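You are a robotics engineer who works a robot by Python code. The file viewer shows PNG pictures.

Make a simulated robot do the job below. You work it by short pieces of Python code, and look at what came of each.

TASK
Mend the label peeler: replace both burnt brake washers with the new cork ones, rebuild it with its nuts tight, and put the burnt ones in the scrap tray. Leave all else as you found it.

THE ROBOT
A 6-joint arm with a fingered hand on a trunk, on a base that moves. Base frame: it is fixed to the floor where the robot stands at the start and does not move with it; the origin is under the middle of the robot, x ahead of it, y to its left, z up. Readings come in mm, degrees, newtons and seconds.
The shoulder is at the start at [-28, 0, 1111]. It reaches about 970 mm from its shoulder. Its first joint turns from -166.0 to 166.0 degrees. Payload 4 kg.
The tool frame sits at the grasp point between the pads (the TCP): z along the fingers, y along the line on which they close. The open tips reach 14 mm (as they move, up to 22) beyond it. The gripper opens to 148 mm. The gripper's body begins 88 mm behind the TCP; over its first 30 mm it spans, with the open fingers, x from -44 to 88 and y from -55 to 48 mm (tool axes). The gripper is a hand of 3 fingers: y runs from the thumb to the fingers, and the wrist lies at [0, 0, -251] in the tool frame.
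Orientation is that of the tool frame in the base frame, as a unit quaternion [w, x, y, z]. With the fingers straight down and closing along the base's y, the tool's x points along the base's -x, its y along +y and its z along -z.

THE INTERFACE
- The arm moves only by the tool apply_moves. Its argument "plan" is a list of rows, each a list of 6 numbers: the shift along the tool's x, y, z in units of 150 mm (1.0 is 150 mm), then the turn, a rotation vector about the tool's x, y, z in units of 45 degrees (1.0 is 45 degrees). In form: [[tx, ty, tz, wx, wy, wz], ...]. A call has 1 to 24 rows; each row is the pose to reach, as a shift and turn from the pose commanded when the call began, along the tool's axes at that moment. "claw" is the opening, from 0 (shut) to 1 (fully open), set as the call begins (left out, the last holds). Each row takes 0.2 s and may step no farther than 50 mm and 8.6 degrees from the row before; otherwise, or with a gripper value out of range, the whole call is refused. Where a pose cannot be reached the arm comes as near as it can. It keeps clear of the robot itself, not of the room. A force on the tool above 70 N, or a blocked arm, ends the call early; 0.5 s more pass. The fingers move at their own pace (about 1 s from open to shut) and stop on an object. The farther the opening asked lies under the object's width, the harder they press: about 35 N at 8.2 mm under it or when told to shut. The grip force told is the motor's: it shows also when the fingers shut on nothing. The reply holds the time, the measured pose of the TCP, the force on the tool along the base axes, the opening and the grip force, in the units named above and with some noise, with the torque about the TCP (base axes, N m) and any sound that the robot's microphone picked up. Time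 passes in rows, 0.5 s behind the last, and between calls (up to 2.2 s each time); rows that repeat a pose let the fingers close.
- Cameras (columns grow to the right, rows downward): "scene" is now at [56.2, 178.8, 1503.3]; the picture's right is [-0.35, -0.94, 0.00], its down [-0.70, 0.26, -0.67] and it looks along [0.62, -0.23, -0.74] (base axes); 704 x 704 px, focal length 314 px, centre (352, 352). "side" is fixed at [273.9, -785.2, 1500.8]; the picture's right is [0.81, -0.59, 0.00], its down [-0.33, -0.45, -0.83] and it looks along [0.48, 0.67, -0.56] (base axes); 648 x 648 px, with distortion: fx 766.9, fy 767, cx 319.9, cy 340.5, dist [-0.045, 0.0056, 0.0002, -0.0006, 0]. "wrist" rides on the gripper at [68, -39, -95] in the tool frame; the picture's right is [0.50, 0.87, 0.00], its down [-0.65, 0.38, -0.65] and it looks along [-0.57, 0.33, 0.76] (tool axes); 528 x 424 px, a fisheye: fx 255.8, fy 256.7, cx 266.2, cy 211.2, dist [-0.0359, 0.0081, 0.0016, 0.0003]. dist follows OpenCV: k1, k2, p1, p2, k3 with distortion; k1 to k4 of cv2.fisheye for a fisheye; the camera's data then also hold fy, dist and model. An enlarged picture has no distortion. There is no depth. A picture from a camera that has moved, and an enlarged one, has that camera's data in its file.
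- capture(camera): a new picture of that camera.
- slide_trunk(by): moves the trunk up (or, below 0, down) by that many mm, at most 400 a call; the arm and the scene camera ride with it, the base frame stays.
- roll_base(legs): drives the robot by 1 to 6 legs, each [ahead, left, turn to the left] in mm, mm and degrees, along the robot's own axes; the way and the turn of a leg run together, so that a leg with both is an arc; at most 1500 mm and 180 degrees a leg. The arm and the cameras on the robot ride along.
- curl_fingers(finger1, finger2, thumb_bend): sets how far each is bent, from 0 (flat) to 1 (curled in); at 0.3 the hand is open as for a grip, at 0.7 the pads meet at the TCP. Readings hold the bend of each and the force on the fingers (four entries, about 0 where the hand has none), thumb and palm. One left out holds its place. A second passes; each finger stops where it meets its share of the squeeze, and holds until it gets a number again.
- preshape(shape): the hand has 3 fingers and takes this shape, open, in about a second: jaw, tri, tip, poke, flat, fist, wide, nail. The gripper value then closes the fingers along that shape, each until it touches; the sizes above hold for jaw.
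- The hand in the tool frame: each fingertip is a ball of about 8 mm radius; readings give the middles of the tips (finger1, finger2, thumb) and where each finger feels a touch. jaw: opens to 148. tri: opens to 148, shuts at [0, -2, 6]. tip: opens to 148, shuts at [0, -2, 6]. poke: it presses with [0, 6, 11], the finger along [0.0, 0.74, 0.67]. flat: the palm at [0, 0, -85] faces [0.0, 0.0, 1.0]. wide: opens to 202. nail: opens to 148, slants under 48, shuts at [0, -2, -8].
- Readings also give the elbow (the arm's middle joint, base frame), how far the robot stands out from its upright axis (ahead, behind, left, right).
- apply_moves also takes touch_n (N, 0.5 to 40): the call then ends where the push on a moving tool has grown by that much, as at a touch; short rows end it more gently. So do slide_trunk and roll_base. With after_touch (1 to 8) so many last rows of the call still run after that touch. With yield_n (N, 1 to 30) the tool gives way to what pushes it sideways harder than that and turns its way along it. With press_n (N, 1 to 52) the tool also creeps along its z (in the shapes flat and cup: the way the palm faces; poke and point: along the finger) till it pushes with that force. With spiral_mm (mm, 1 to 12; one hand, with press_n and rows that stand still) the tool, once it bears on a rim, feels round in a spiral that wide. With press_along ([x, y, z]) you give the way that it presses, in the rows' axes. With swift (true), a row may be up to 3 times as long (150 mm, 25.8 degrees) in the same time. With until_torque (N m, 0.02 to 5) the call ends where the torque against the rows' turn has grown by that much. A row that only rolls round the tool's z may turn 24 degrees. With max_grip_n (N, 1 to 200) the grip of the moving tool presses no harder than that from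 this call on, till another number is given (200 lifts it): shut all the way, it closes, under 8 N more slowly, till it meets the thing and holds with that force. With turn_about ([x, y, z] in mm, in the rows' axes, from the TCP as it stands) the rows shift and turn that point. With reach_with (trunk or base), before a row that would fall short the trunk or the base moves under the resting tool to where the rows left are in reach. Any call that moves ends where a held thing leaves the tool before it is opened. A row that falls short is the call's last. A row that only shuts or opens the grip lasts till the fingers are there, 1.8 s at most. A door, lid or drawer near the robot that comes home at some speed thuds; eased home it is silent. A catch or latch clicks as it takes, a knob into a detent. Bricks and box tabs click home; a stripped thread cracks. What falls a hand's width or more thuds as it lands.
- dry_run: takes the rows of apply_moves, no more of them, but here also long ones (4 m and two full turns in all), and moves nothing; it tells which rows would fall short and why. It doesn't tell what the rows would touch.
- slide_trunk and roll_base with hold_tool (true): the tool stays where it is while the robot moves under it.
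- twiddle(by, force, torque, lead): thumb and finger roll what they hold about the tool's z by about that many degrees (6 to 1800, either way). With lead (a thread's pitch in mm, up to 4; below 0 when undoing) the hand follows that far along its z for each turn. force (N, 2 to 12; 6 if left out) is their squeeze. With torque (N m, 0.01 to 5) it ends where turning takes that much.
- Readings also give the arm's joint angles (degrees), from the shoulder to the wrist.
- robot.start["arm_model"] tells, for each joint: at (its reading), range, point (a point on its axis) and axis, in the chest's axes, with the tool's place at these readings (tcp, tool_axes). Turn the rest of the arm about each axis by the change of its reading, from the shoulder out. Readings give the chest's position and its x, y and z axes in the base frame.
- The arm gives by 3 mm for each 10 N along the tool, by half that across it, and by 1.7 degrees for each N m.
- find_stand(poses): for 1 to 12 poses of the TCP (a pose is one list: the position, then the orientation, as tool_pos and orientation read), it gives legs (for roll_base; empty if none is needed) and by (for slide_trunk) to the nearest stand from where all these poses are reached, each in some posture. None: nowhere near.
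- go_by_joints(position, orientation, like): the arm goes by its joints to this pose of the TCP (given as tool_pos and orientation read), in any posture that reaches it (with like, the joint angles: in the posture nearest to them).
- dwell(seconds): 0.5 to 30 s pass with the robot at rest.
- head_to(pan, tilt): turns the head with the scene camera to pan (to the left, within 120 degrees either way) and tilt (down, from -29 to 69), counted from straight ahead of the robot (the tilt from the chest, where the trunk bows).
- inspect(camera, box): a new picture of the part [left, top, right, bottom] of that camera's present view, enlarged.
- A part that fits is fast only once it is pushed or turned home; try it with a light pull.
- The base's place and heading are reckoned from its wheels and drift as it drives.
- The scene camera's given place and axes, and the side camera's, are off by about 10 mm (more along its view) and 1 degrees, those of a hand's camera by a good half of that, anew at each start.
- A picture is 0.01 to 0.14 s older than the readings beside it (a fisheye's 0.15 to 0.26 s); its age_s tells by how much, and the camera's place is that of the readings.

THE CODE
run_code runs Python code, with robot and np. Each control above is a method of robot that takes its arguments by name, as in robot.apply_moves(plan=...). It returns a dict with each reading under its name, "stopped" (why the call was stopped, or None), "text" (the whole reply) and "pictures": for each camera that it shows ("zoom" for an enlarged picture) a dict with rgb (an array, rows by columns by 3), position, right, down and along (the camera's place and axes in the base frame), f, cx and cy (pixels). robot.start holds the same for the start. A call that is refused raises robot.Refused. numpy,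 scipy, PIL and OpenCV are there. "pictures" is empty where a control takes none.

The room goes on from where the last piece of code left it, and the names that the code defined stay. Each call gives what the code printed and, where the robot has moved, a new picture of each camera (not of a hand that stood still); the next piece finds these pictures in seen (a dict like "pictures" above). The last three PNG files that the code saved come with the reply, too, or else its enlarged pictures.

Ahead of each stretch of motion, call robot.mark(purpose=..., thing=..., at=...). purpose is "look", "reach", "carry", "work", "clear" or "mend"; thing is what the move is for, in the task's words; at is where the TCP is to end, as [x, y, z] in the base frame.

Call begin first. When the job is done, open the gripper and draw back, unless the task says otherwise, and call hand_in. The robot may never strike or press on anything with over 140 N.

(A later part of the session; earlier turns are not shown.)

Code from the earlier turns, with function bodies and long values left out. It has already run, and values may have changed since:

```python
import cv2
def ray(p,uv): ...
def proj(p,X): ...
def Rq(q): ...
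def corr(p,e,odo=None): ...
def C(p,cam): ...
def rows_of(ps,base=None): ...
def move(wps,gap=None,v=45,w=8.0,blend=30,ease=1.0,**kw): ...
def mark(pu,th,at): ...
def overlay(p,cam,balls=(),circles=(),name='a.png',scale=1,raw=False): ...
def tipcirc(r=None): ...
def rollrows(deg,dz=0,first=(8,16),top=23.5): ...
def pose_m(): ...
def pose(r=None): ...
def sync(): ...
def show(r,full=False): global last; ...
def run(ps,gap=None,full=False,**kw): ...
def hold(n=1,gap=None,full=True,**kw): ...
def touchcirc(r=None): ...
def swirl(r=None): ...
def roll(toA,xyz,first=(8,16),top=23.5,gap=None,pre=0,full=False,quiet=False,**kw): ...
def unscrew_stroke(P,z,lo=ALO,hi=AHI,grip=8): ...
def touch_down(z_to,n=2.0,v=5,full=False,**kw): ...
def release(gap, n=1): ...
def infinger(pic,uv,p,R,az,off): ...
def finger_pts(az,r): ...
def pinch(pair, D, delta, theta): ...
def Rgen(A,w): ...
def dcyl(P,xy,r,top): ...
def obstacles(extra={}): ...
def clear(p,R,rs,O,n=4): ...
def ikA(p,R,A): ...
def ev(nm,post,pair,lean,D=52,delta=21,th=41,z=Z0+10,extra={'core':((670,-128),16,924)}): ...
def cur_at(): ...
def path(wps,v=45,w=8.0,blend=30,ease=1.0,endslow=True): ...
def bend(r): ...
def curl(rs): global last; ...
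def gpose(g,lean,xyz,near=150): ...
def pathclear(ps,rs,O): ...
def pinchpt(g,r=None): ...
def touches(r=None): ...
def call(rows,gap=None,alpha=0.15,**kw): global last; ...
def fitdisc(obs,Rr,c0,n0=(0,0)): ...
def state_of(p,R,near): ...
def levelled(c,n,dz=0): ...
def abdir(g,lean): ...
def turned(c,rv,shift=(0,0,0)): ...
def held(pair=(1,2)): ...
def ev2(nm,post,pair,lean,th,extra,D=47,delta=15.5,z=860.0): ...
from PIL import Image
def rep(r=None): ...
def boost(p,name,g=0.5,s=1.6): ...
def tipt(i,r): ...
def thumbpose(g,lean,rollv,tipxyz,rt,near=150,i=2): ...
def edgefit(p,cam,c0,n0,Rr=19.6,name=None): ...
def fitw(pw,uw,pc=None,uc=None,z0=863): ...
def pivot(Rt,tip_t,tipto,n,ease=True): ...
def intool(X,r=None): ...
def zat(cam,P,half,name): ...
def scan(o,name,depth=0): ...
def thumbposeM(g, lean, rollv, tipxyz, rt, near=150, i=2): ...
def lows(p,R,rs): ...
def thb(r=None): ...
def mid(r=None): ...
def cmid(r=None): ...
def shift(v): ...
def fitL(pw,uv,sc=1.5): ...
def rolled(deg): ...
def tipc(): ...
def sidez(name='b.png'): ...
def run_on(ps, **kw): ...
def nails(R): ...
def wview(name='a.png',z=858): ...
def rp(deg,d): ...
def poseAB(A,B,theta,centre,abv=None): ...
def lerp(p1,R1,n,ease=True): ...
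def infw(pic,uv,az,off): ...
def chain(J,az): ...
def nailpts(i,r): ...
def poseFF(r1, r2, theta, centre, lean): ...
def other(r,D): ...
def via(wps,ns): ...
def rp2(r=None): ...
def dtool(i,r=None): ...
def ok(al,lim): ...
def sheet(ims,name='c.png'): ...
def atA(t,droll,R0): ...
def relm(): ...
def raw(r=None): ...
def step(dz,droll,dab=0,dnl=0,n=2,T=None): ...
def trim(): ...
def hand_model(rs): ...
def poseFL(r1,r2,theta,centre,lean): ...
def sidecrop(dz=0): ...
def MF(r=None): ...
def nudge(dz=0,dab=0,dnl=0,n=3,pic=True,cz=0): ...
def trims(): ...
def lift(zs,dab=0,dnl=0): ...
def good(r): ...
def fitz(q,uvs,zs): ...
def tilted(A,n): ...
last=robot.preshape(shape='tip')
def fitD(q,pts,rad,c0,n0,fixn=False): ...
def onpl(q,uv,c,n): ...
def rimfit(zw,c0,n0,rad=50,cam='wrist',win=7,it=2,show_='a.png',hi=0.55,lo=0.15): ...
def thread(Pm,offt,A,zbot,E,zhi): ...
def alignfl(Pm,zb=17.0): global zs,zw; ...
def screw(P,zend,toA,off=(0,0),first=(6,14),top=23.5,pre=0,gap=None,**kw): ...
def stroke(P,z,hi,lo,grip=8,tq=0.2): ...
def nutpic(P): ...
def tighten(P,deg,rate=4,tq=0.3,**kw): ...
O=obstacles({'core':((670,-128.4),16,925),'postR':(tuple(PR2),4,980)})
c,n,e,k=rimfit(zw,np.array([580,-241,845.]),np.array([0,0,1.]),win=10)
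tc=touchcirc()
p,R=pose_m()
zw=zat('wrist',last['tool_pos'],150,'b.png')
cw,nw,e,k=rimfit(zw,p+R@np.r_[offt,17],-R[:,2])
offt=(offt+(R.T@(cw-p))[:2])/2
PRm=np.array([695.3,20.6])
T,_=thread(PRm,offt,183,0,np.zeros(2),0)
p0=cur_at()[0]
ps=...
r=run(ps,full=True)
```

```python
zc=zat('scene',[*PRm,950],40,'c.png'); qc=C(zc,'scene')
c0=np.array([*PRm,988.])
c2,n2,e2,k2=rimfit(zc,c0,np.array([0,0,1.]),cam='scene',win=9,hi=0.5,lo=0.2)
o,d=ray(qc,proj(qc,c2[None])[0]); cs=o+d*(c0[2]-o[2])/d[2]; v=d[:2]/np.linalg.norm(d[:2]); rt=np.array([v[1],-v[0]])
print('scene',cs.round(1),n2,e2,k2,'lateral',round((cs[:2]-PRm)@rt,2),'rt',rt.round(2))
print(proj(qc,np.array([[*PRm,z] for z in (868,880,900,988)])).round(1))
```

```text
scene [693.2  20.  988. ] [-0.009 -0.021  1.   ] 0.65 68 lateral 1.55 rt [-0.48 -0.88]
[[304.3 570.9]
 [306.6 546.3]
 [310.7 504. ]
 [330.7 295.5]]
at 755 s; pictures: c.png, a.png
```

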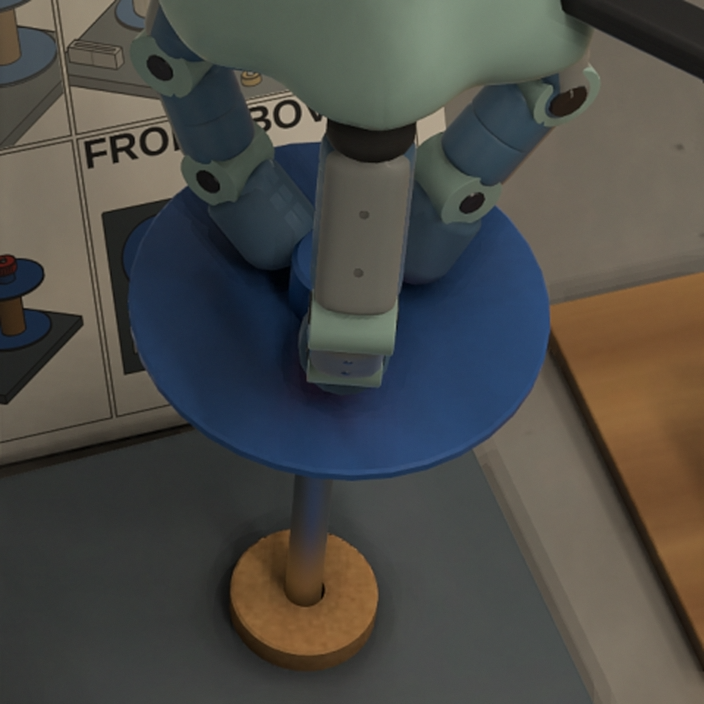

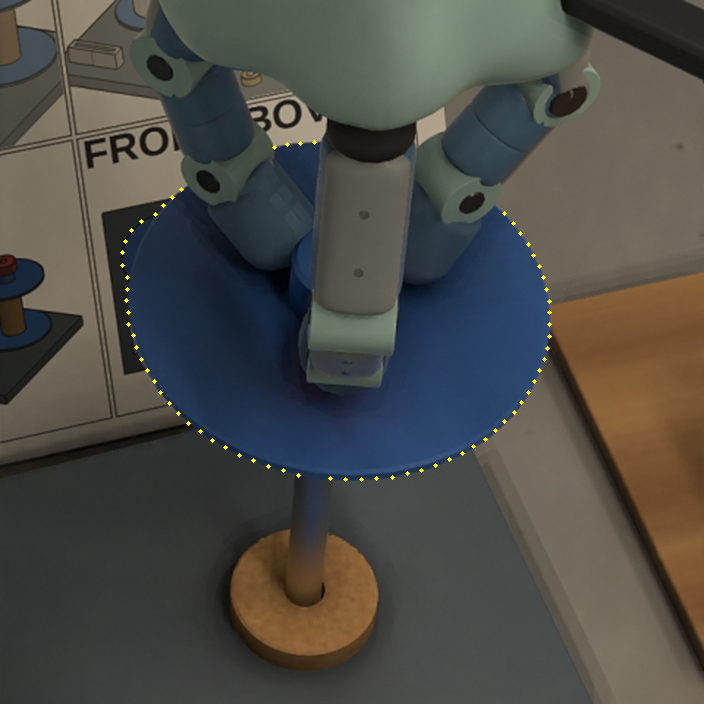

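```python
def two_view(Pm,zc0):
    # lateral offsets of the held flange's rim from the spindle, in side and scene views
    out=[];ims=[]
    for cam,h in (('side',55),('scene',40)):
        z=zat(cam,[*Pm,zc0-25],h,'c.png'); q=C(z,cam); c0=np.array([*Pm,zc0])
        c2,n2,e2,k2=rimfit(z,c0,np.array([0,0,1.]),cam=cam,win=9,hi=0.5,lo=0.2)
        o,d=ray(q,proj(q,c2[None])[0]); cs=o+d*(c0[2]-o[2])/d[2]; v=d[:2]/np.linalg.norm(d[:2]); rt=np.array([v[1],-v[0]])
        im=np.array(Image.open('a.png')); U=np.array(proj(q,np.array([[*Pm,zz] for zz in np.arange(865,1010,5.)])))
        for u in U: cv2.circle(im,(int(round(u[0])),int(round(u[1]))),1,(255,0,0),-1)
        ims.append(cv2.resize(im,(648,648))); out.append((rt,(cs[:2]-Pm)@rt)); print(cam,cs.round(1),n2,e2,k2,round(out[-1][1],2))
    Image.fromarray(np.hstack(ims)).save('a.png')
    d=np.linalg.solve(np.array([o[0] for o in out]),[o[1] for o in out]); print('flange - post',d.round(1)); return d
mark('carry','right lower flange',[697.4,18.8,900])
Tq=np.array([697.4,18.8])
r=run(path([([*Tq,1002],183),([*Tq,968],183)],v=4,blend=1,ease=0),touch_n=3.5,full=True,alpha=0)
```

```text
t 757.8 stop None pos [696.6, 17.5, 969.1] cmd [697.4  18.8 968. ] F [-0.3, 0.1, -0.3] T [0.01, 0.0, 0.0] gap 19.0 ff [5.5, 4.2, 4.7, 0.0] j7 -96.2
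  bend [0.65, 0.65, 0.66] tips [[15.3, 8.9, 4.4], [-15.9, 9.3, 6.2], [0.1, -15.0, 6.1]] touch [[11.3, 6.2, 5.3], [-9.3, 8.5, 6.6], [1.1, -10.1, 5.0]] q [2.5, 13.3, 0.0, 115.2, 0.6, 43.1, -96.2]
at 758 s; pictures: scene, wrist, side
```

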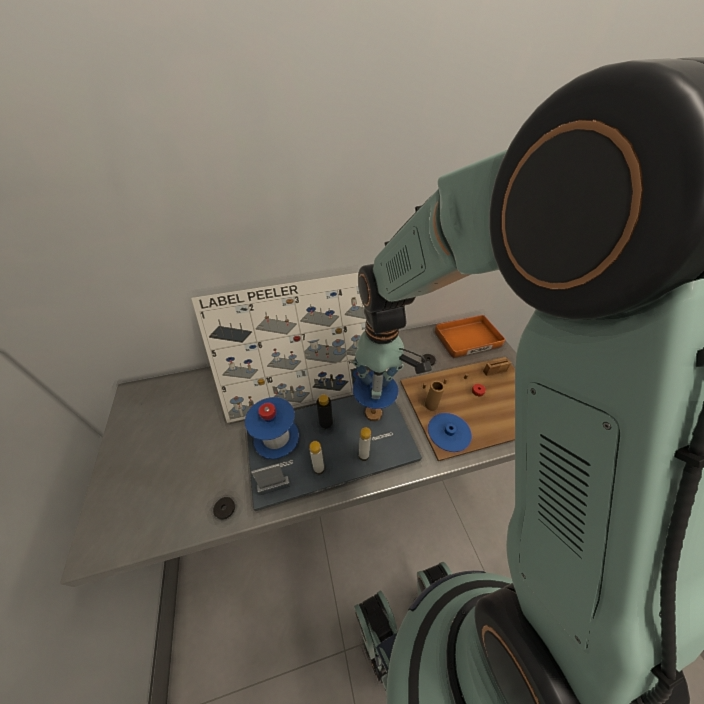

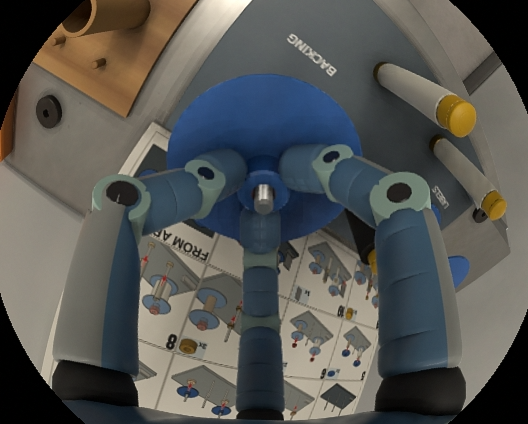

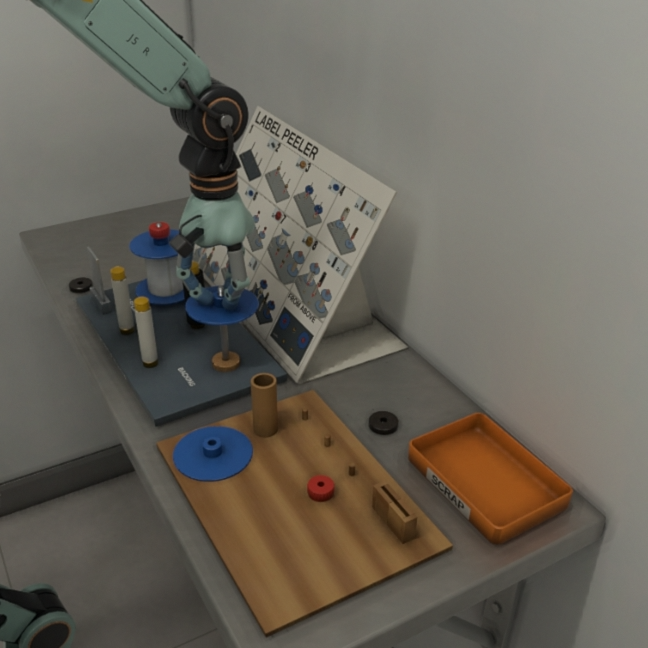

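```python
r=run(path([([*Tq,899.3],183)],v=5,ease=0),touch_n=4,alpha=0)
if not r['stopped']:
    mark('clear','right lower flange',[*Tq,1010])
    r=release(56); show(r)
z=zat('side',[*PRm,890],50,'c.png')
```

```text
t 761.1 stop None pos [695.8, 16.8, 901.1] cmd [697.4  18.8 899.3] F [-0.3, -0.7, 0.1] T [0.03, -0.01, -0.03] gap 18.6 ff [5.4, 3.6, 4.3, 0.0] j7 -96.4
t 762.3 stop None pos [696.0, 16.8, 901.2] cmd [697.2  18.5 899.6] F [-0.1, 0.4, -0.3] T [0.03, -0.02, 0.01] gap 55.0 ff [0.0, 0.0, 0.0, 0.0] j7 -96.4
at 762 s; pictures: scene, wrist, side, c.png
```

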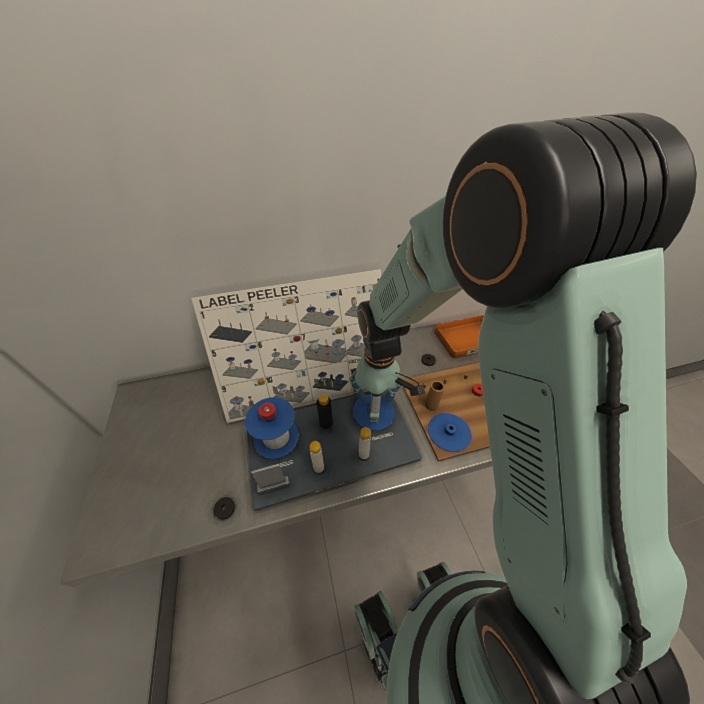

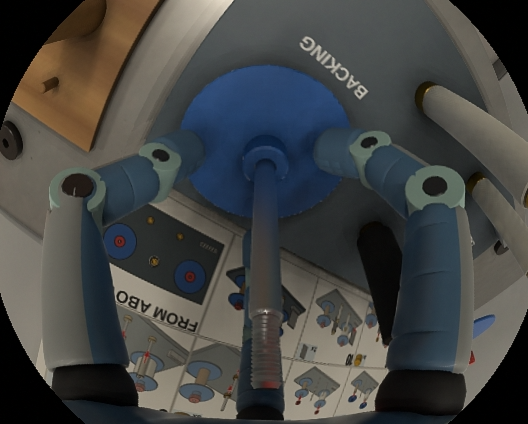

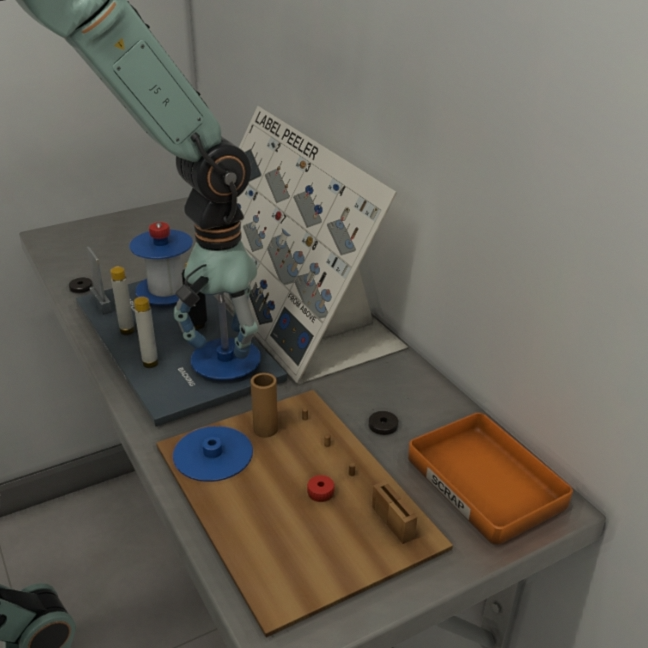

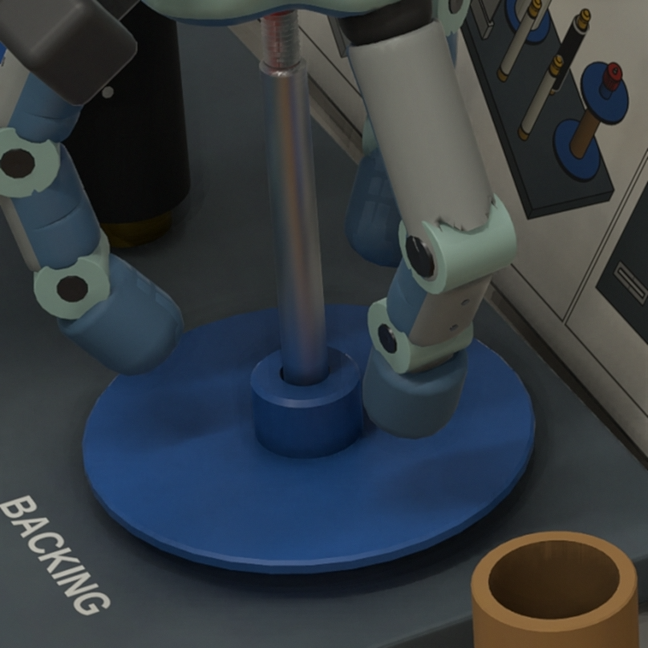

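```python
mark('reach','right core',[670,-128.4,950])
ps=path([([*Tq,1018],183),([672,-120,1005],180),([670,-128.4,950],180)],v=42,blend=[20,40])
print(len(ps),pathclear(ps,[35,35,35],O))
r=run_on(ps)
zw=zat('wrist',[670,-128.4,915],90,'b.png'); q=C(zw,'wrist')
th=np.radians(np.arange(0,360,10)); v=zw['rgb'].copy()
for rad in (16,13):
    for u in np.array(proj(q,np.c_[670+rad*np.cos(th),-128.4+rad*np.sin(th),np.full(36,923.)])): cv2.circle(v,(int(u[0]),int(u[1])),1,(0,255,0),-1)
Image.fromarray(v).save('b.png')
```

```text
9 (17.2, 'f1', 'core', 8)
t 764.6 stop None pos [670.4, -128.6, 950.0] cmd [ 670.1 -128.4  950. ] F [0.4, 0.1, 0.4] T [-0.02, 0.0, -0.01] gap 55.1 ff [0.0, 0.1, 0.0, 0.1] j7 -116.4
at 765 s; pictures: scene, wrist, side, b.png
```

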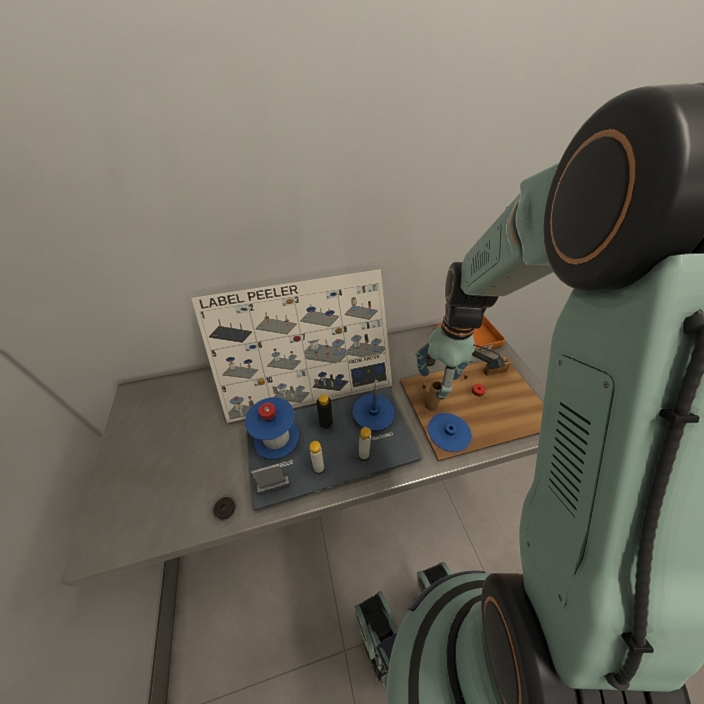

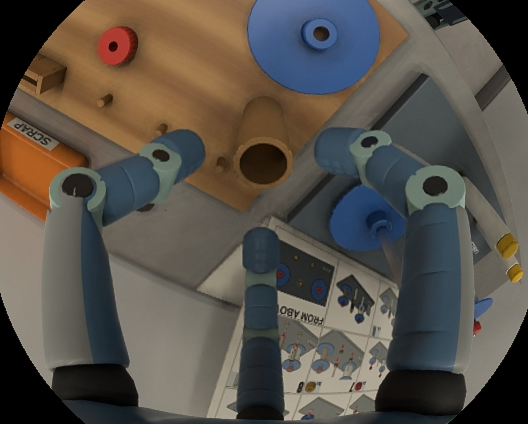

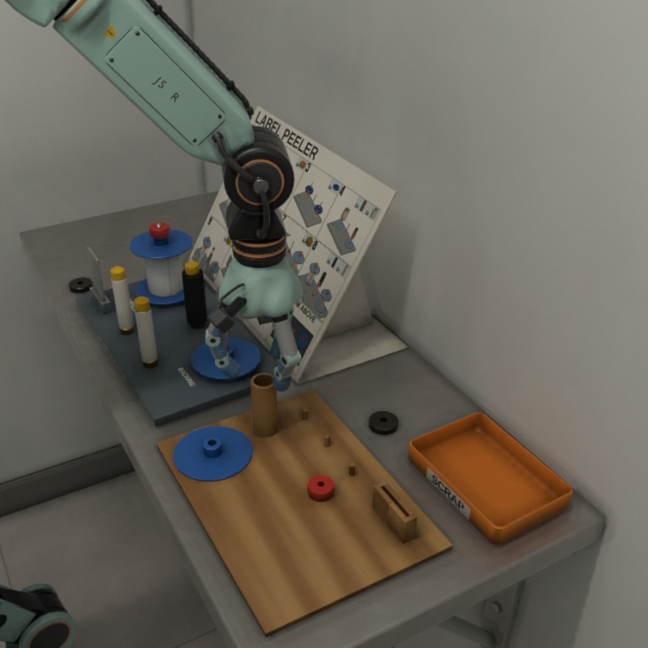

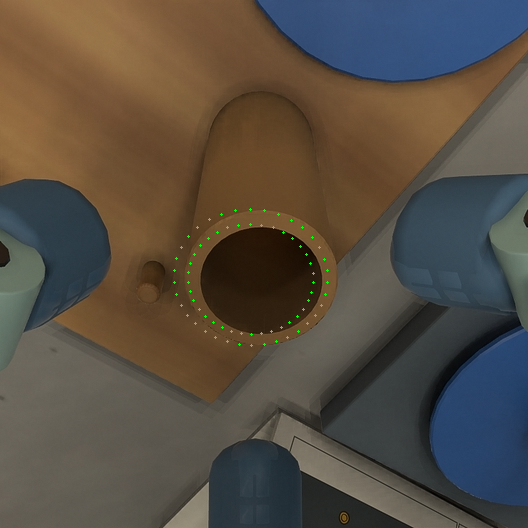

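```python
mark('reach','right core',[669.3,-128.6,913])
r=run(path([([669.3,-128.6,913],180)],v=18))
r=hold(2,gap=0,max_grip_n=8)
tc=touchcirc(); print(tc,swirl())
p,R=pose_m(); offt=(R.T@(tc[0]-p))[:2]; print('offt',offt)
zw=zat('wrist',last['tool_pos'],90,'b.png')
```

```text
t 765.8 stop None pos [667.9, -128.4, 911.6] cmd [ 669.1 -128.6  912.8] F [-0.7, -1.1, -0.5] T [0.0, 0.03, -0.02] gap 55.1 ff [0.0, 0.0, 0.0, 0.1] j7 -116.9
t 767.6 stop None pos [668.0, -128.4, 911.6] cmd [ 668.9 -128.5  912.6] F [-0.6, -0.2, -0.8] T [0.0, 0.04, -0.03] gap 27.7 ff [7.6, 7.2, 7.1, 0.0] j7 -116.9
  bend [0.63, 0.63, 0.62] tips [[18.3, 9.7, 6.2], [-17.9, 10.6, 6.4], [0.2, -20.9, 4.5]] touch [[14.4, 6.7, 6.1], [-14.1, 8.2, 6.3], [-0.3, -15.3, 4.4]] q [22.5, 20.6, 0.0, 116.2, 5.4, 35.8, -116.9]
(array([ 668.19, -127.85,  906.  ]), np.float64(31.7)) (array([-2.1, -0.6,  0.5]), array([20.7, 20.8, 20.9]))
offt [-0.21349798  0.5495965 ]
at 768 s; pictures: scene, wrist, side, b.png
```

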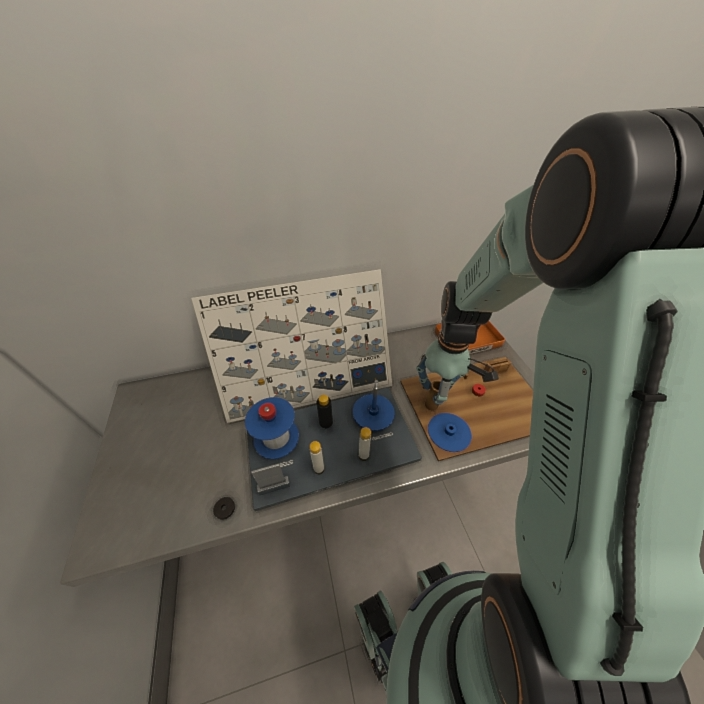

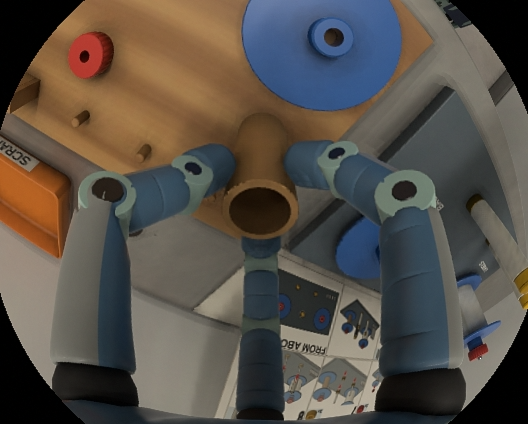

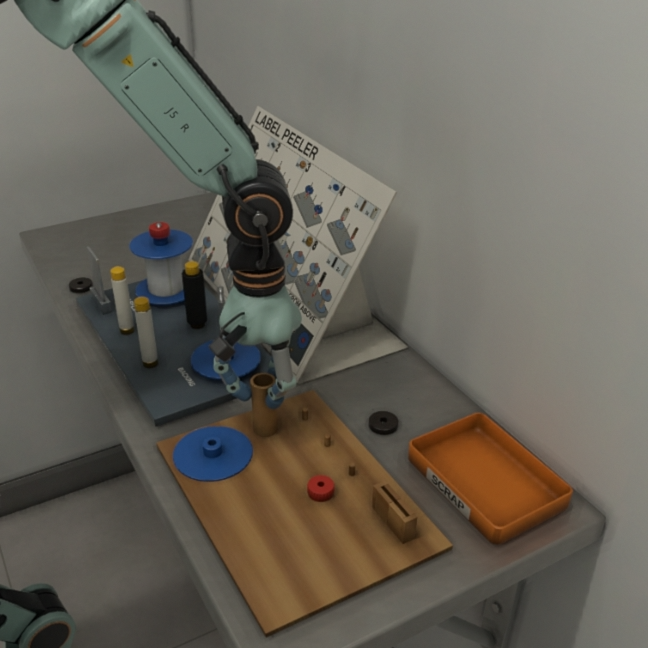

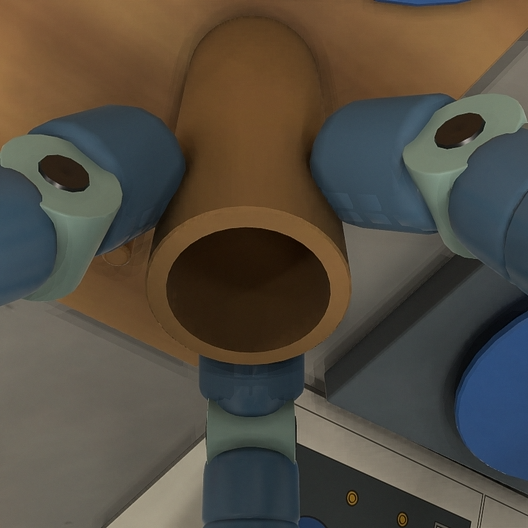

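```python
Tc=np.array([696.6,20.3])
mark('carry','right core',[*Tc,934])
p0=cur_at()[0]
ps=path([([p0[0],p0[1],935],180),([p0[0]+3,p0[1]+22,1066],180),([*Tc,1080],183),([*Tc,1040],183),([*Tc,957],183)],v=36,blend=[8,50,18,10],ease=1.5)
print(len(ps),[ (p.round(0).tolist()) for p,R in ps])
r=run(ps,full=True)
zs=zat('side',[*PRm,900],45,'c.png')
zc=zat('scene',[*PRm,900],30,'a.png')
zw=zat('wrist',last['tool_pos'],110,'b.png')
```

```text
13 [[669.0, -129.0, 922.0], [669.0, -126.0, 951.0], [670.0, -120.0, 986.0], [671.0, -114.0, 1022.0], [674.0, -98.0, 1053.0], [680.0, -67.0, 1070.0], [686.0, -32.0, 1074.0], [693.0, 3.0, 1078.0], [697.0, 20.0, 1055.0], [697.0, 20.0, 1019.0], [697.0, 20.0, 984.0], [697.0, 20.0, 964.0], [697.0, 20.0, 957.0]]
t 770.6 stop None pos [695.6, 18.6, 956.6] cmd [696.4  20.  956.9] F [0.3, 0.0, -1.1] T [0.0, 0.02, -0.03] gap 27.1 ff [6.7, 7.5, 7.0, 0.0] j7 -95.5
  bend [0.63, 0.63, 0.63] tips [[18.3, 9.7, 6.2], [-19.6, 10.0, 5.5], [-0.8, -21.9, 6.5]] touch [[14.0, 6.9, 5.7], [-14.1, 8.6, 6.1], [-1.4, -15.6, 5.6]] q [2.2, 14.8, 0.0, 115.6, 0.2, 41.4, -95.5]
at 771 s; pictures: scene, wrist, side, c.png, a.png, b.png
```

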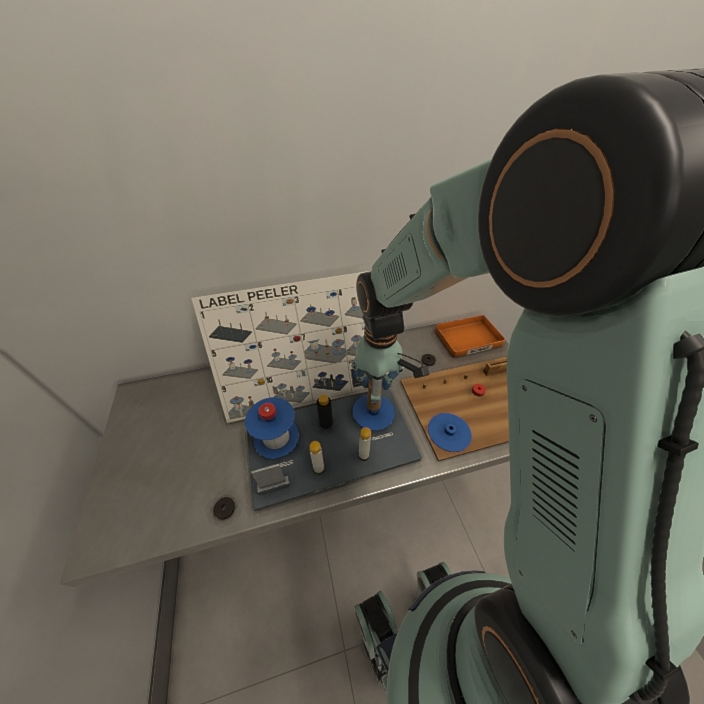

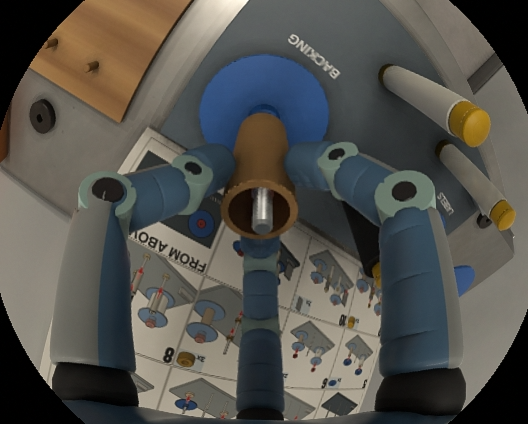

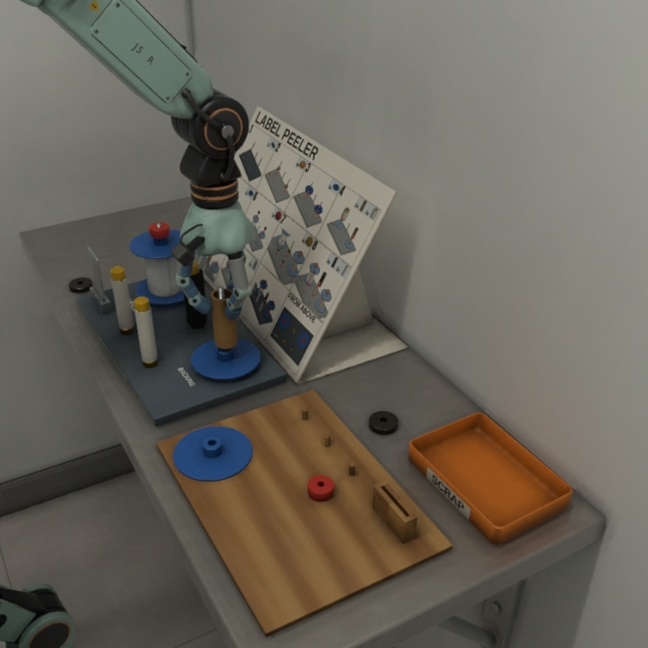

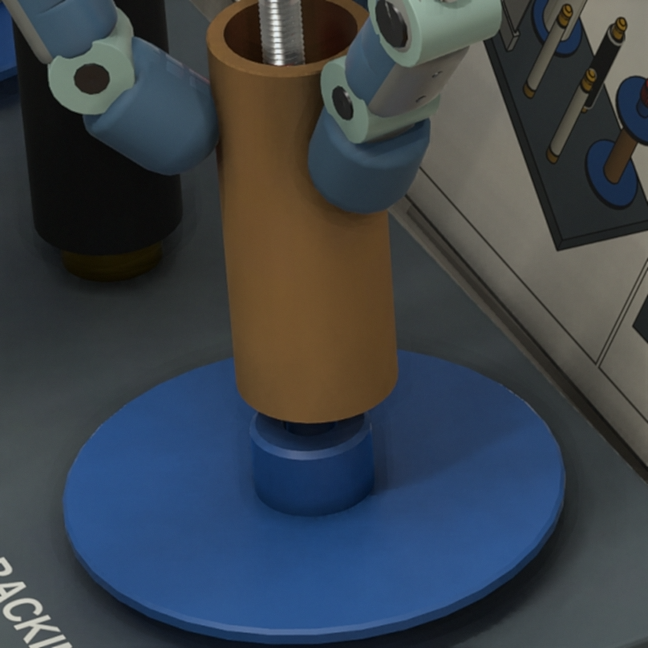

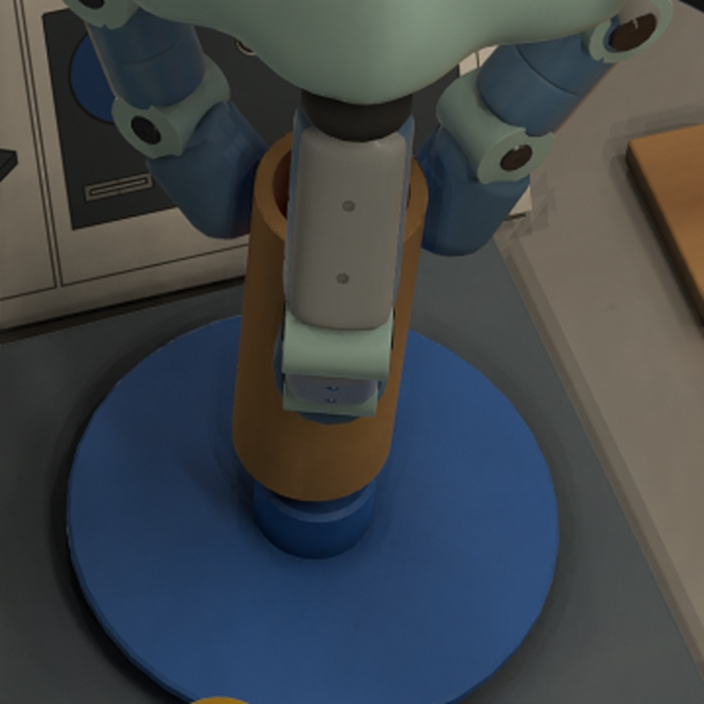

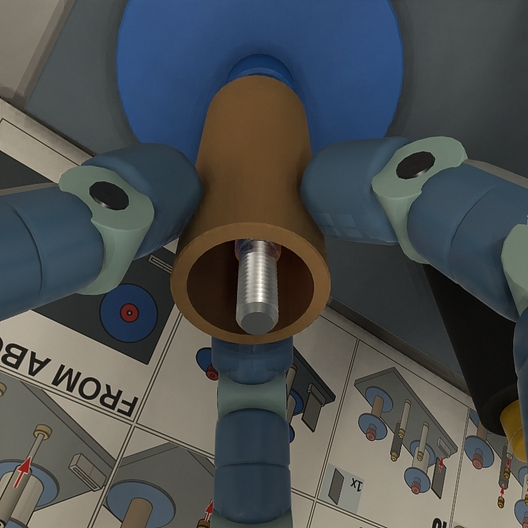

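```python
p0=cur_at()[0]; Tc=p0[:2]+[-2.1,-0.2]
r=run(path([([*Tc,953],183),([*Tc,928],183)],v=4,blend=1,ease=0),touch_n=3,full=True,alpha=0)
zs=zat('side',[*PRm,900],45,'c.png')
```

```text
t 773.0 stop stopped in row 8: the force on the tool changed by as much as was asked; the commanded pose now lies on the row's line, as far along as the tool got pos [694.7, 19.6, 931.6] cmd [694.4  19.8 931.7] F [-0.1, -0.1, 1.5] T [0.02, -0.01, 0.02] gap 27.7 ff [7.3, 7.8, 7.2, 0.1] j7 -95.4
  bend [0.63, 0.63, 0.63] tips [[17.8, 10.0, 5.3], [-19.6, 10.0, 5.5], [-0.8, -21.9, 6.5]] touch [[13.2, 6.8, 5.5], [-13.8, 7.5, 5.7], [-1.1, -14.8, 6.4]] q [2.1, 17.2, 0.0, 116.8, 0.2, 37.7, -95.4]
at 773 s; pictures: scene, wrist, side, c.png
```

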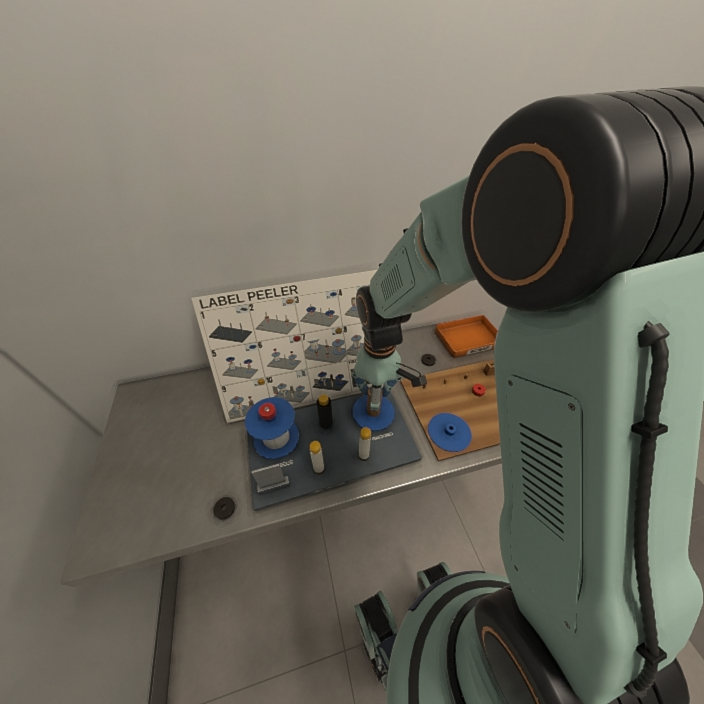

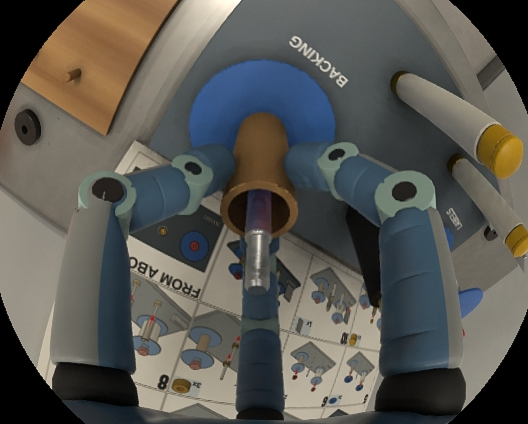

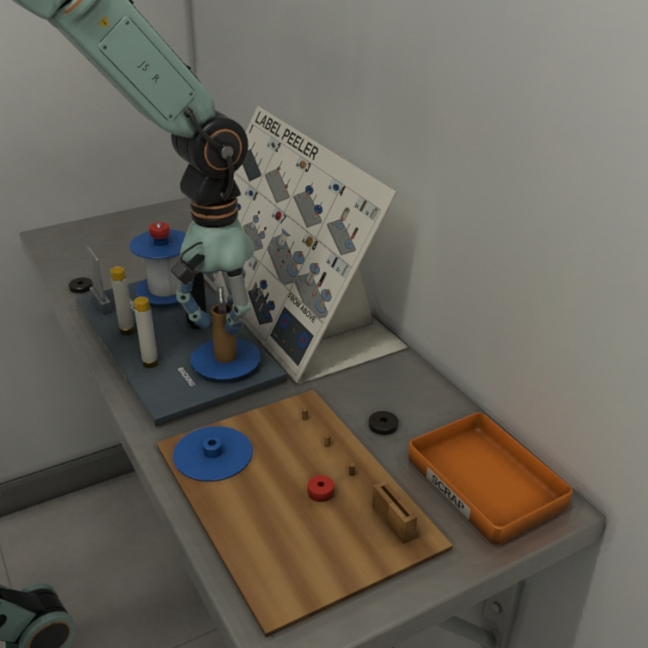

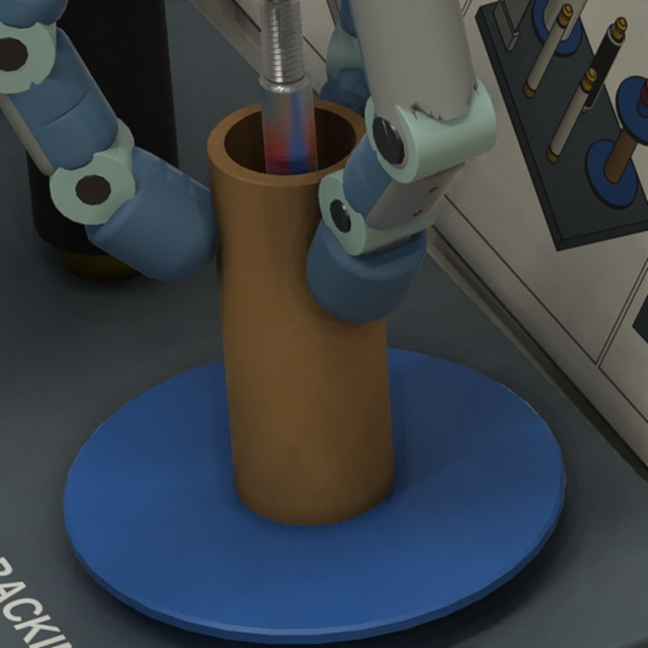

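```python
mark('clear','right core',[*Tc,1015])
r=release(54); show(r)
O=obstacles({'postR':(tuple(PRm),4,980),'core':(tuple(PRm),16,944)})
ps=path([([*Tc,1020],183),([600,-115,1000],180),([590.4,-131.2,900],180)],v=42,blend=[20,50])
print(len(ps),pathclear(ps[3:],[33,33,33],O))
mark('reach','right upper flange',[590.4,-131.2,900])
r=run_on(ps)
zw=zat('wrist',[590.4,-129.6,846],130,'b.png')
c,n,e,k=rimfit(zw,np.array([590.4,-129.6,845.]),np.array([0,0,1.]),win=10); print(c,n,e,k, 'cam rel', (np.array(zw['position'])-(pose_m()[0]+pose_m()[1]@[68,-39,-95])).round(1))
```

```text
t 774.1 stop None pos [694.7, 19.5, 931.1] cmd [694.4  19.8 931.6] F [-0.1, 0.3, 0.1] T [-0.01, 0.0, -0.03] gap 54.5 ff [0.0, 0.0, 0.0, 0.0] j7 -95.4
10 (26.2, 'f1', 'postR', 0)
t 776.6 stop None pos [591.2, -129.8, 898.9] cmd [ 590.5 -131.   899.8] F [0.8, -0.2, 0.1] T [0.02, -0.03, -0.03] gap 54.5 ff [0.1, 0.1, 0.0, 0.0] j7 -124.4
[ 592.7 -128.1  843.7] [-0.029  0.004  1.   ] 0.65 72 cam rel [ 2.3 -0.9  0.6]
at 777 s; pictures: scene, wrist, side, b.png, a.png
```

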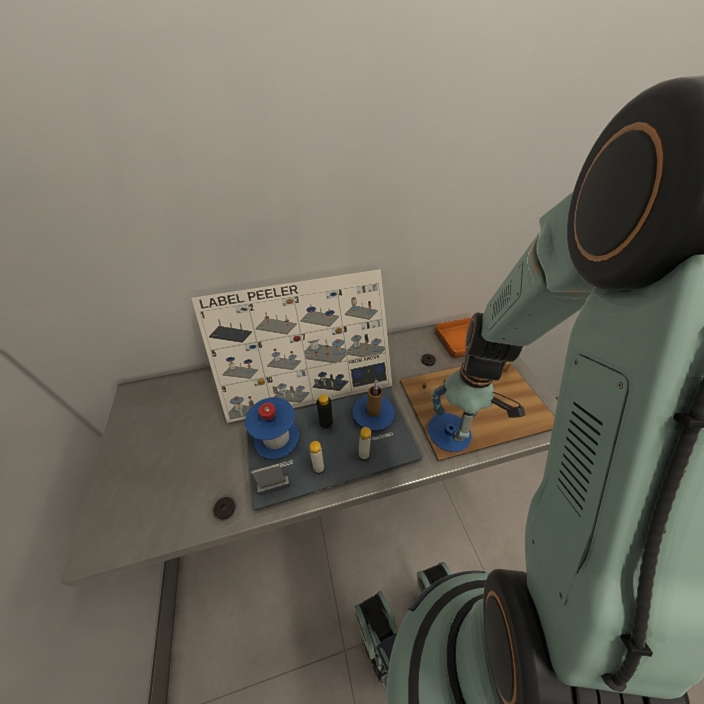

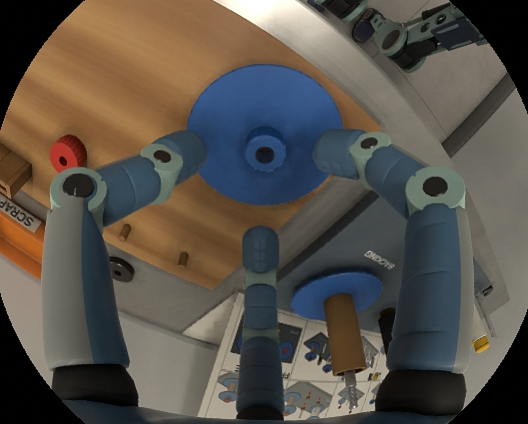

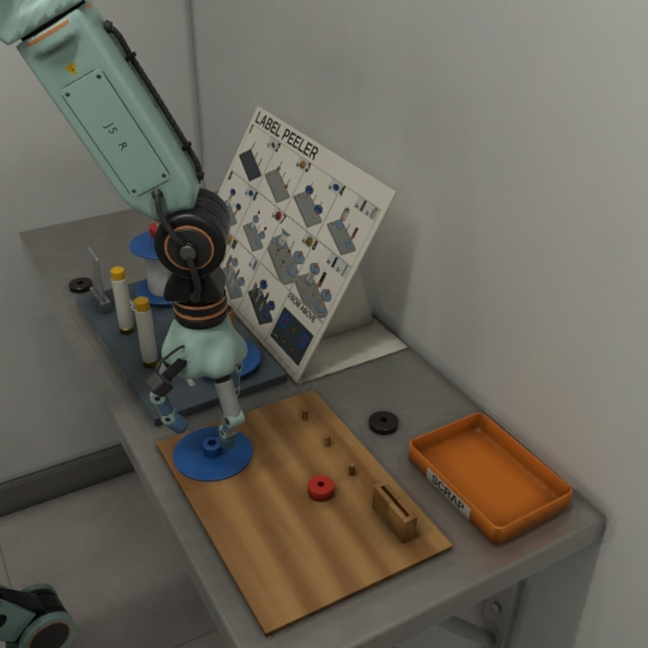

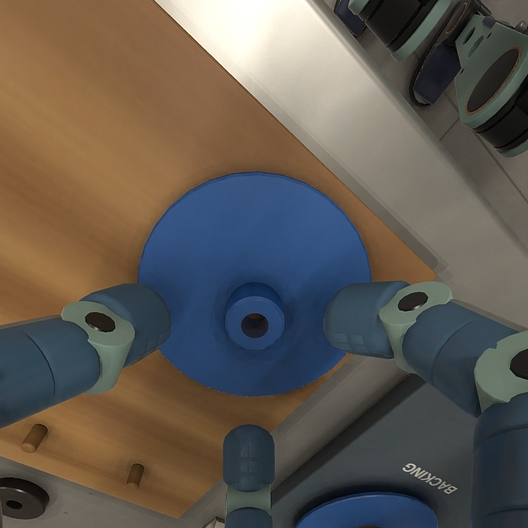

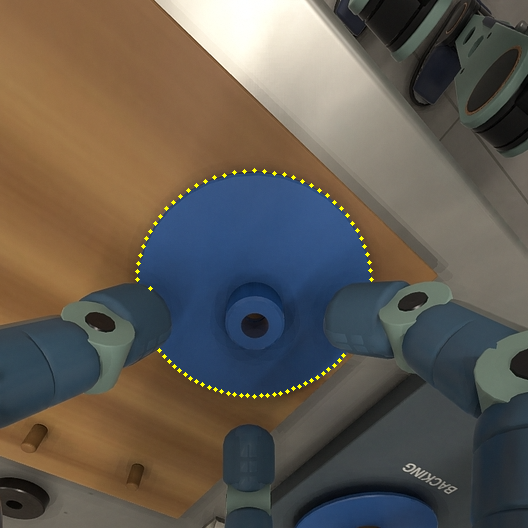

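```python
mark('reach','right upper flange',[592,-129.2,861.5])
r=run(path([([592,-129.2,880],180),([592,-129.2,861.5],180)],v=18,blend=8),gap=46)
r=hold(2,gap=0,max_grip_n=8)
tc=touchcirc(); print(tc,swirl())
p,R=pose_m(); offt=(R.T@(tc[0]-p))[:2]; print('offt',offt)
zw=zat('wrist',last['tool_pos'],150,'b.png'); cw,nw,e,k=rimfit(zw,p+R@np.r_[offt,17],-R[:,2]); print('in hand',(R.T@(cw-p)).round(2),nw,e,k)
```

```text
t 777.6 stop None pos [592.9, -129.0, 862.1] cmd [ 592.1 -129.2  861.6] F [-0.1, 0.5, 0.2] T [0.01, -0.01, 0.0] gap 44.5 ff [0.0, 0.0, 0.0, 0.0] j7 -125.5
t 779.3 stop None pos [592.9, -129.1, 861.9] cmd [ 592.2 -129.2  861.6] F [0.6, 0.2, 1.0] T [0.02, 0.01, -0.01] gap 18.4 ff [7.0, 6.3, 6.5, 0.0] j7 -125.6
  bend [0.65, 0.66, 0.65] tips [[14.7, 9.7, 6.0], [-14.0, 8.0, 6.4], [-0.2, -16.8, 5.6]] touch [[9.6, 7.5, 6.1], [-9.1, 6.2, 6.1], [2.1, -12.1, 6.8]] q [26.5, 21.4, 0.0, 130.2, 9.9, 21.4, -125.6]
(array([ 592.14, -129.45,  855.57]), np.float64(23.7)) (array([ 3.4,  0.3, -0.7]), array([17.6, 16.1, 16.8]))
offt [ 0.74663699 -0.35150664]
in hand [ 0.66 -0.   17.7 ] [-0.01   0.005  1.   ] 0.09 59
at 779 s; pictures: scene, wrist, side, b.png, a.png
```

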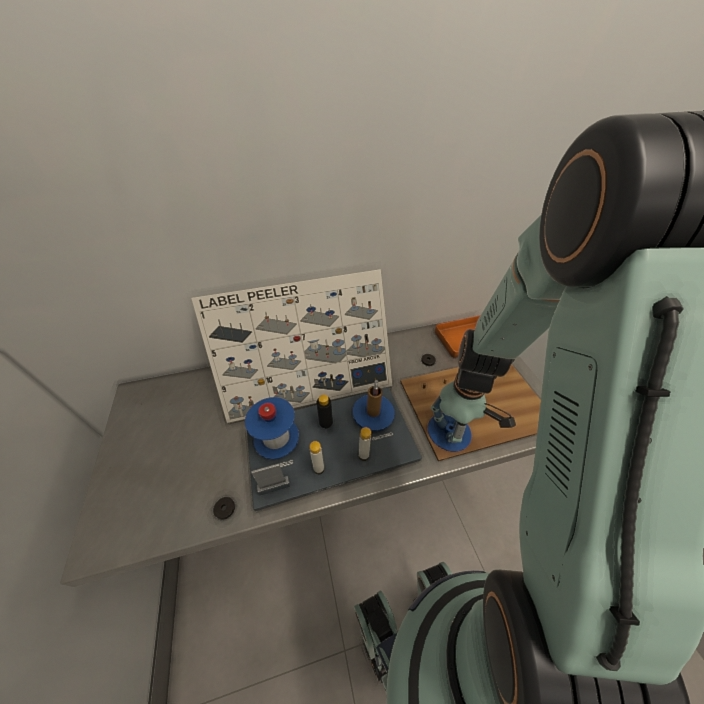

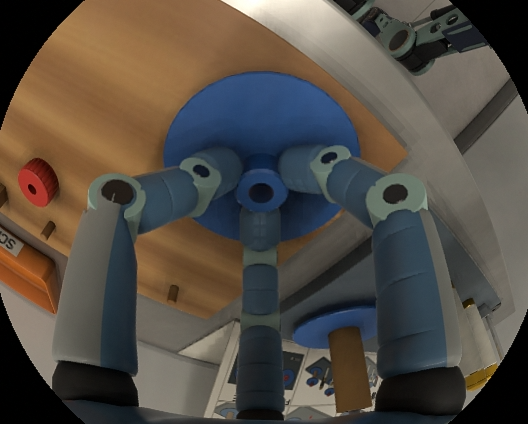

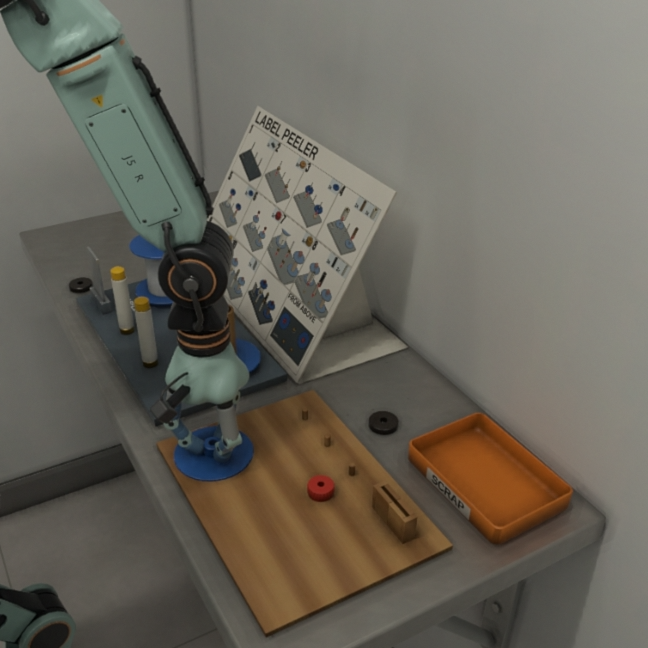

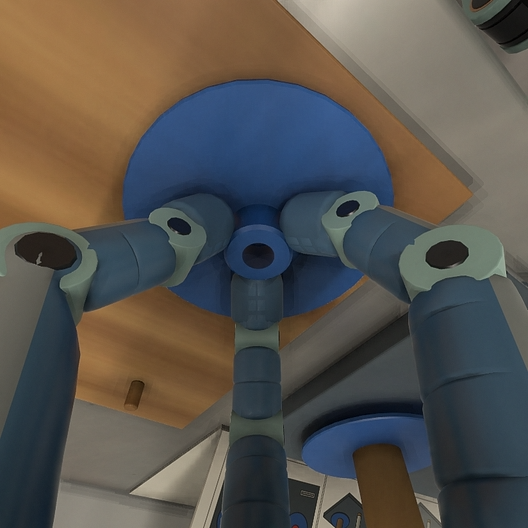

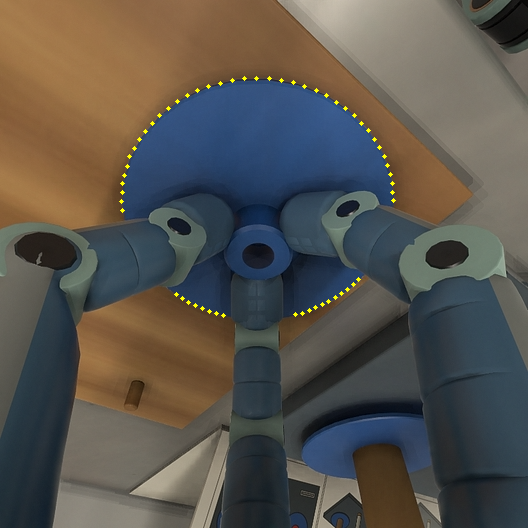

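```python
offt=np.array([0.7,-0.2])
T,_=thread(np.array([696.0,20.4]),offt,183,0,np.zeros(2),0); print(T)
mark('carry','right upper flange',[*T,1005])
p0=cur_at()[0]
ps=path([([p0[0],p0[1],875],180),([p0[0]+6,p0[1]+8,1018],180),([T[0]-8,T[1]-12,1026],183),([*T,1005],183)],v=42,blend=[5,55,14],ease=1.5)
print(len(ps),[ (p.round(0).tolist()) for p,R in ps]); r=run(ps,full=True)
d=two_view(np.array([695.8,20.3]),pose_m()[0][2]-17.5)
```

```text
[696.68857348  20.63636108]
10 [[592.0, -129.0, 873.0], [594.0, -127.0, 905.0], [595.0, -125.0, 947.0], [599.0, -120.0, 987.0], [615.0, -97.0, 1016.0], [638.0, -64.0, 1022.0], [662.0, -30.0, 1024.0], [684.0, 2.0, 1025.0], [694.0, 17.0, 1011.0], [697.0, 21.0, 1005.0]]
t 781.8 stop None pos [696.1, 22.0, 1005.3] cmd [ 696.6   20.8 1005. ] F [0.1, -0.8, -0.6] T [0.0, 0.0, 0.0] gap 18.5 ff [8.3, 6.9, 6.9, 0.1] j7 -95.5
  bend [0.65, 0.66, 0.65] tips [[14.7, 9.7, 6.0], [-13.8, 8.3, 4.8], [-0.2, -16.8, 5.6]] touch [[10.3, 6.6, 6.2], [-7.9, 6.2, 5.2], [1.4, -11.6, 5.9]] q [2.1, 9.9, 0.0, 112.9, 0.4, 49.0, -95.5]
side [695.9  23.2 987.8] [-0.033 -0.023  0.999] 0.81 68 -1.25
scene [696.   21.8 987.8] [-0.038  0.002  0.999] 0.16 60 -1.45
flange - post [-0.4  1.9]
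at 782 s; pictures: scene, wrist, side, c.png, a.png
```

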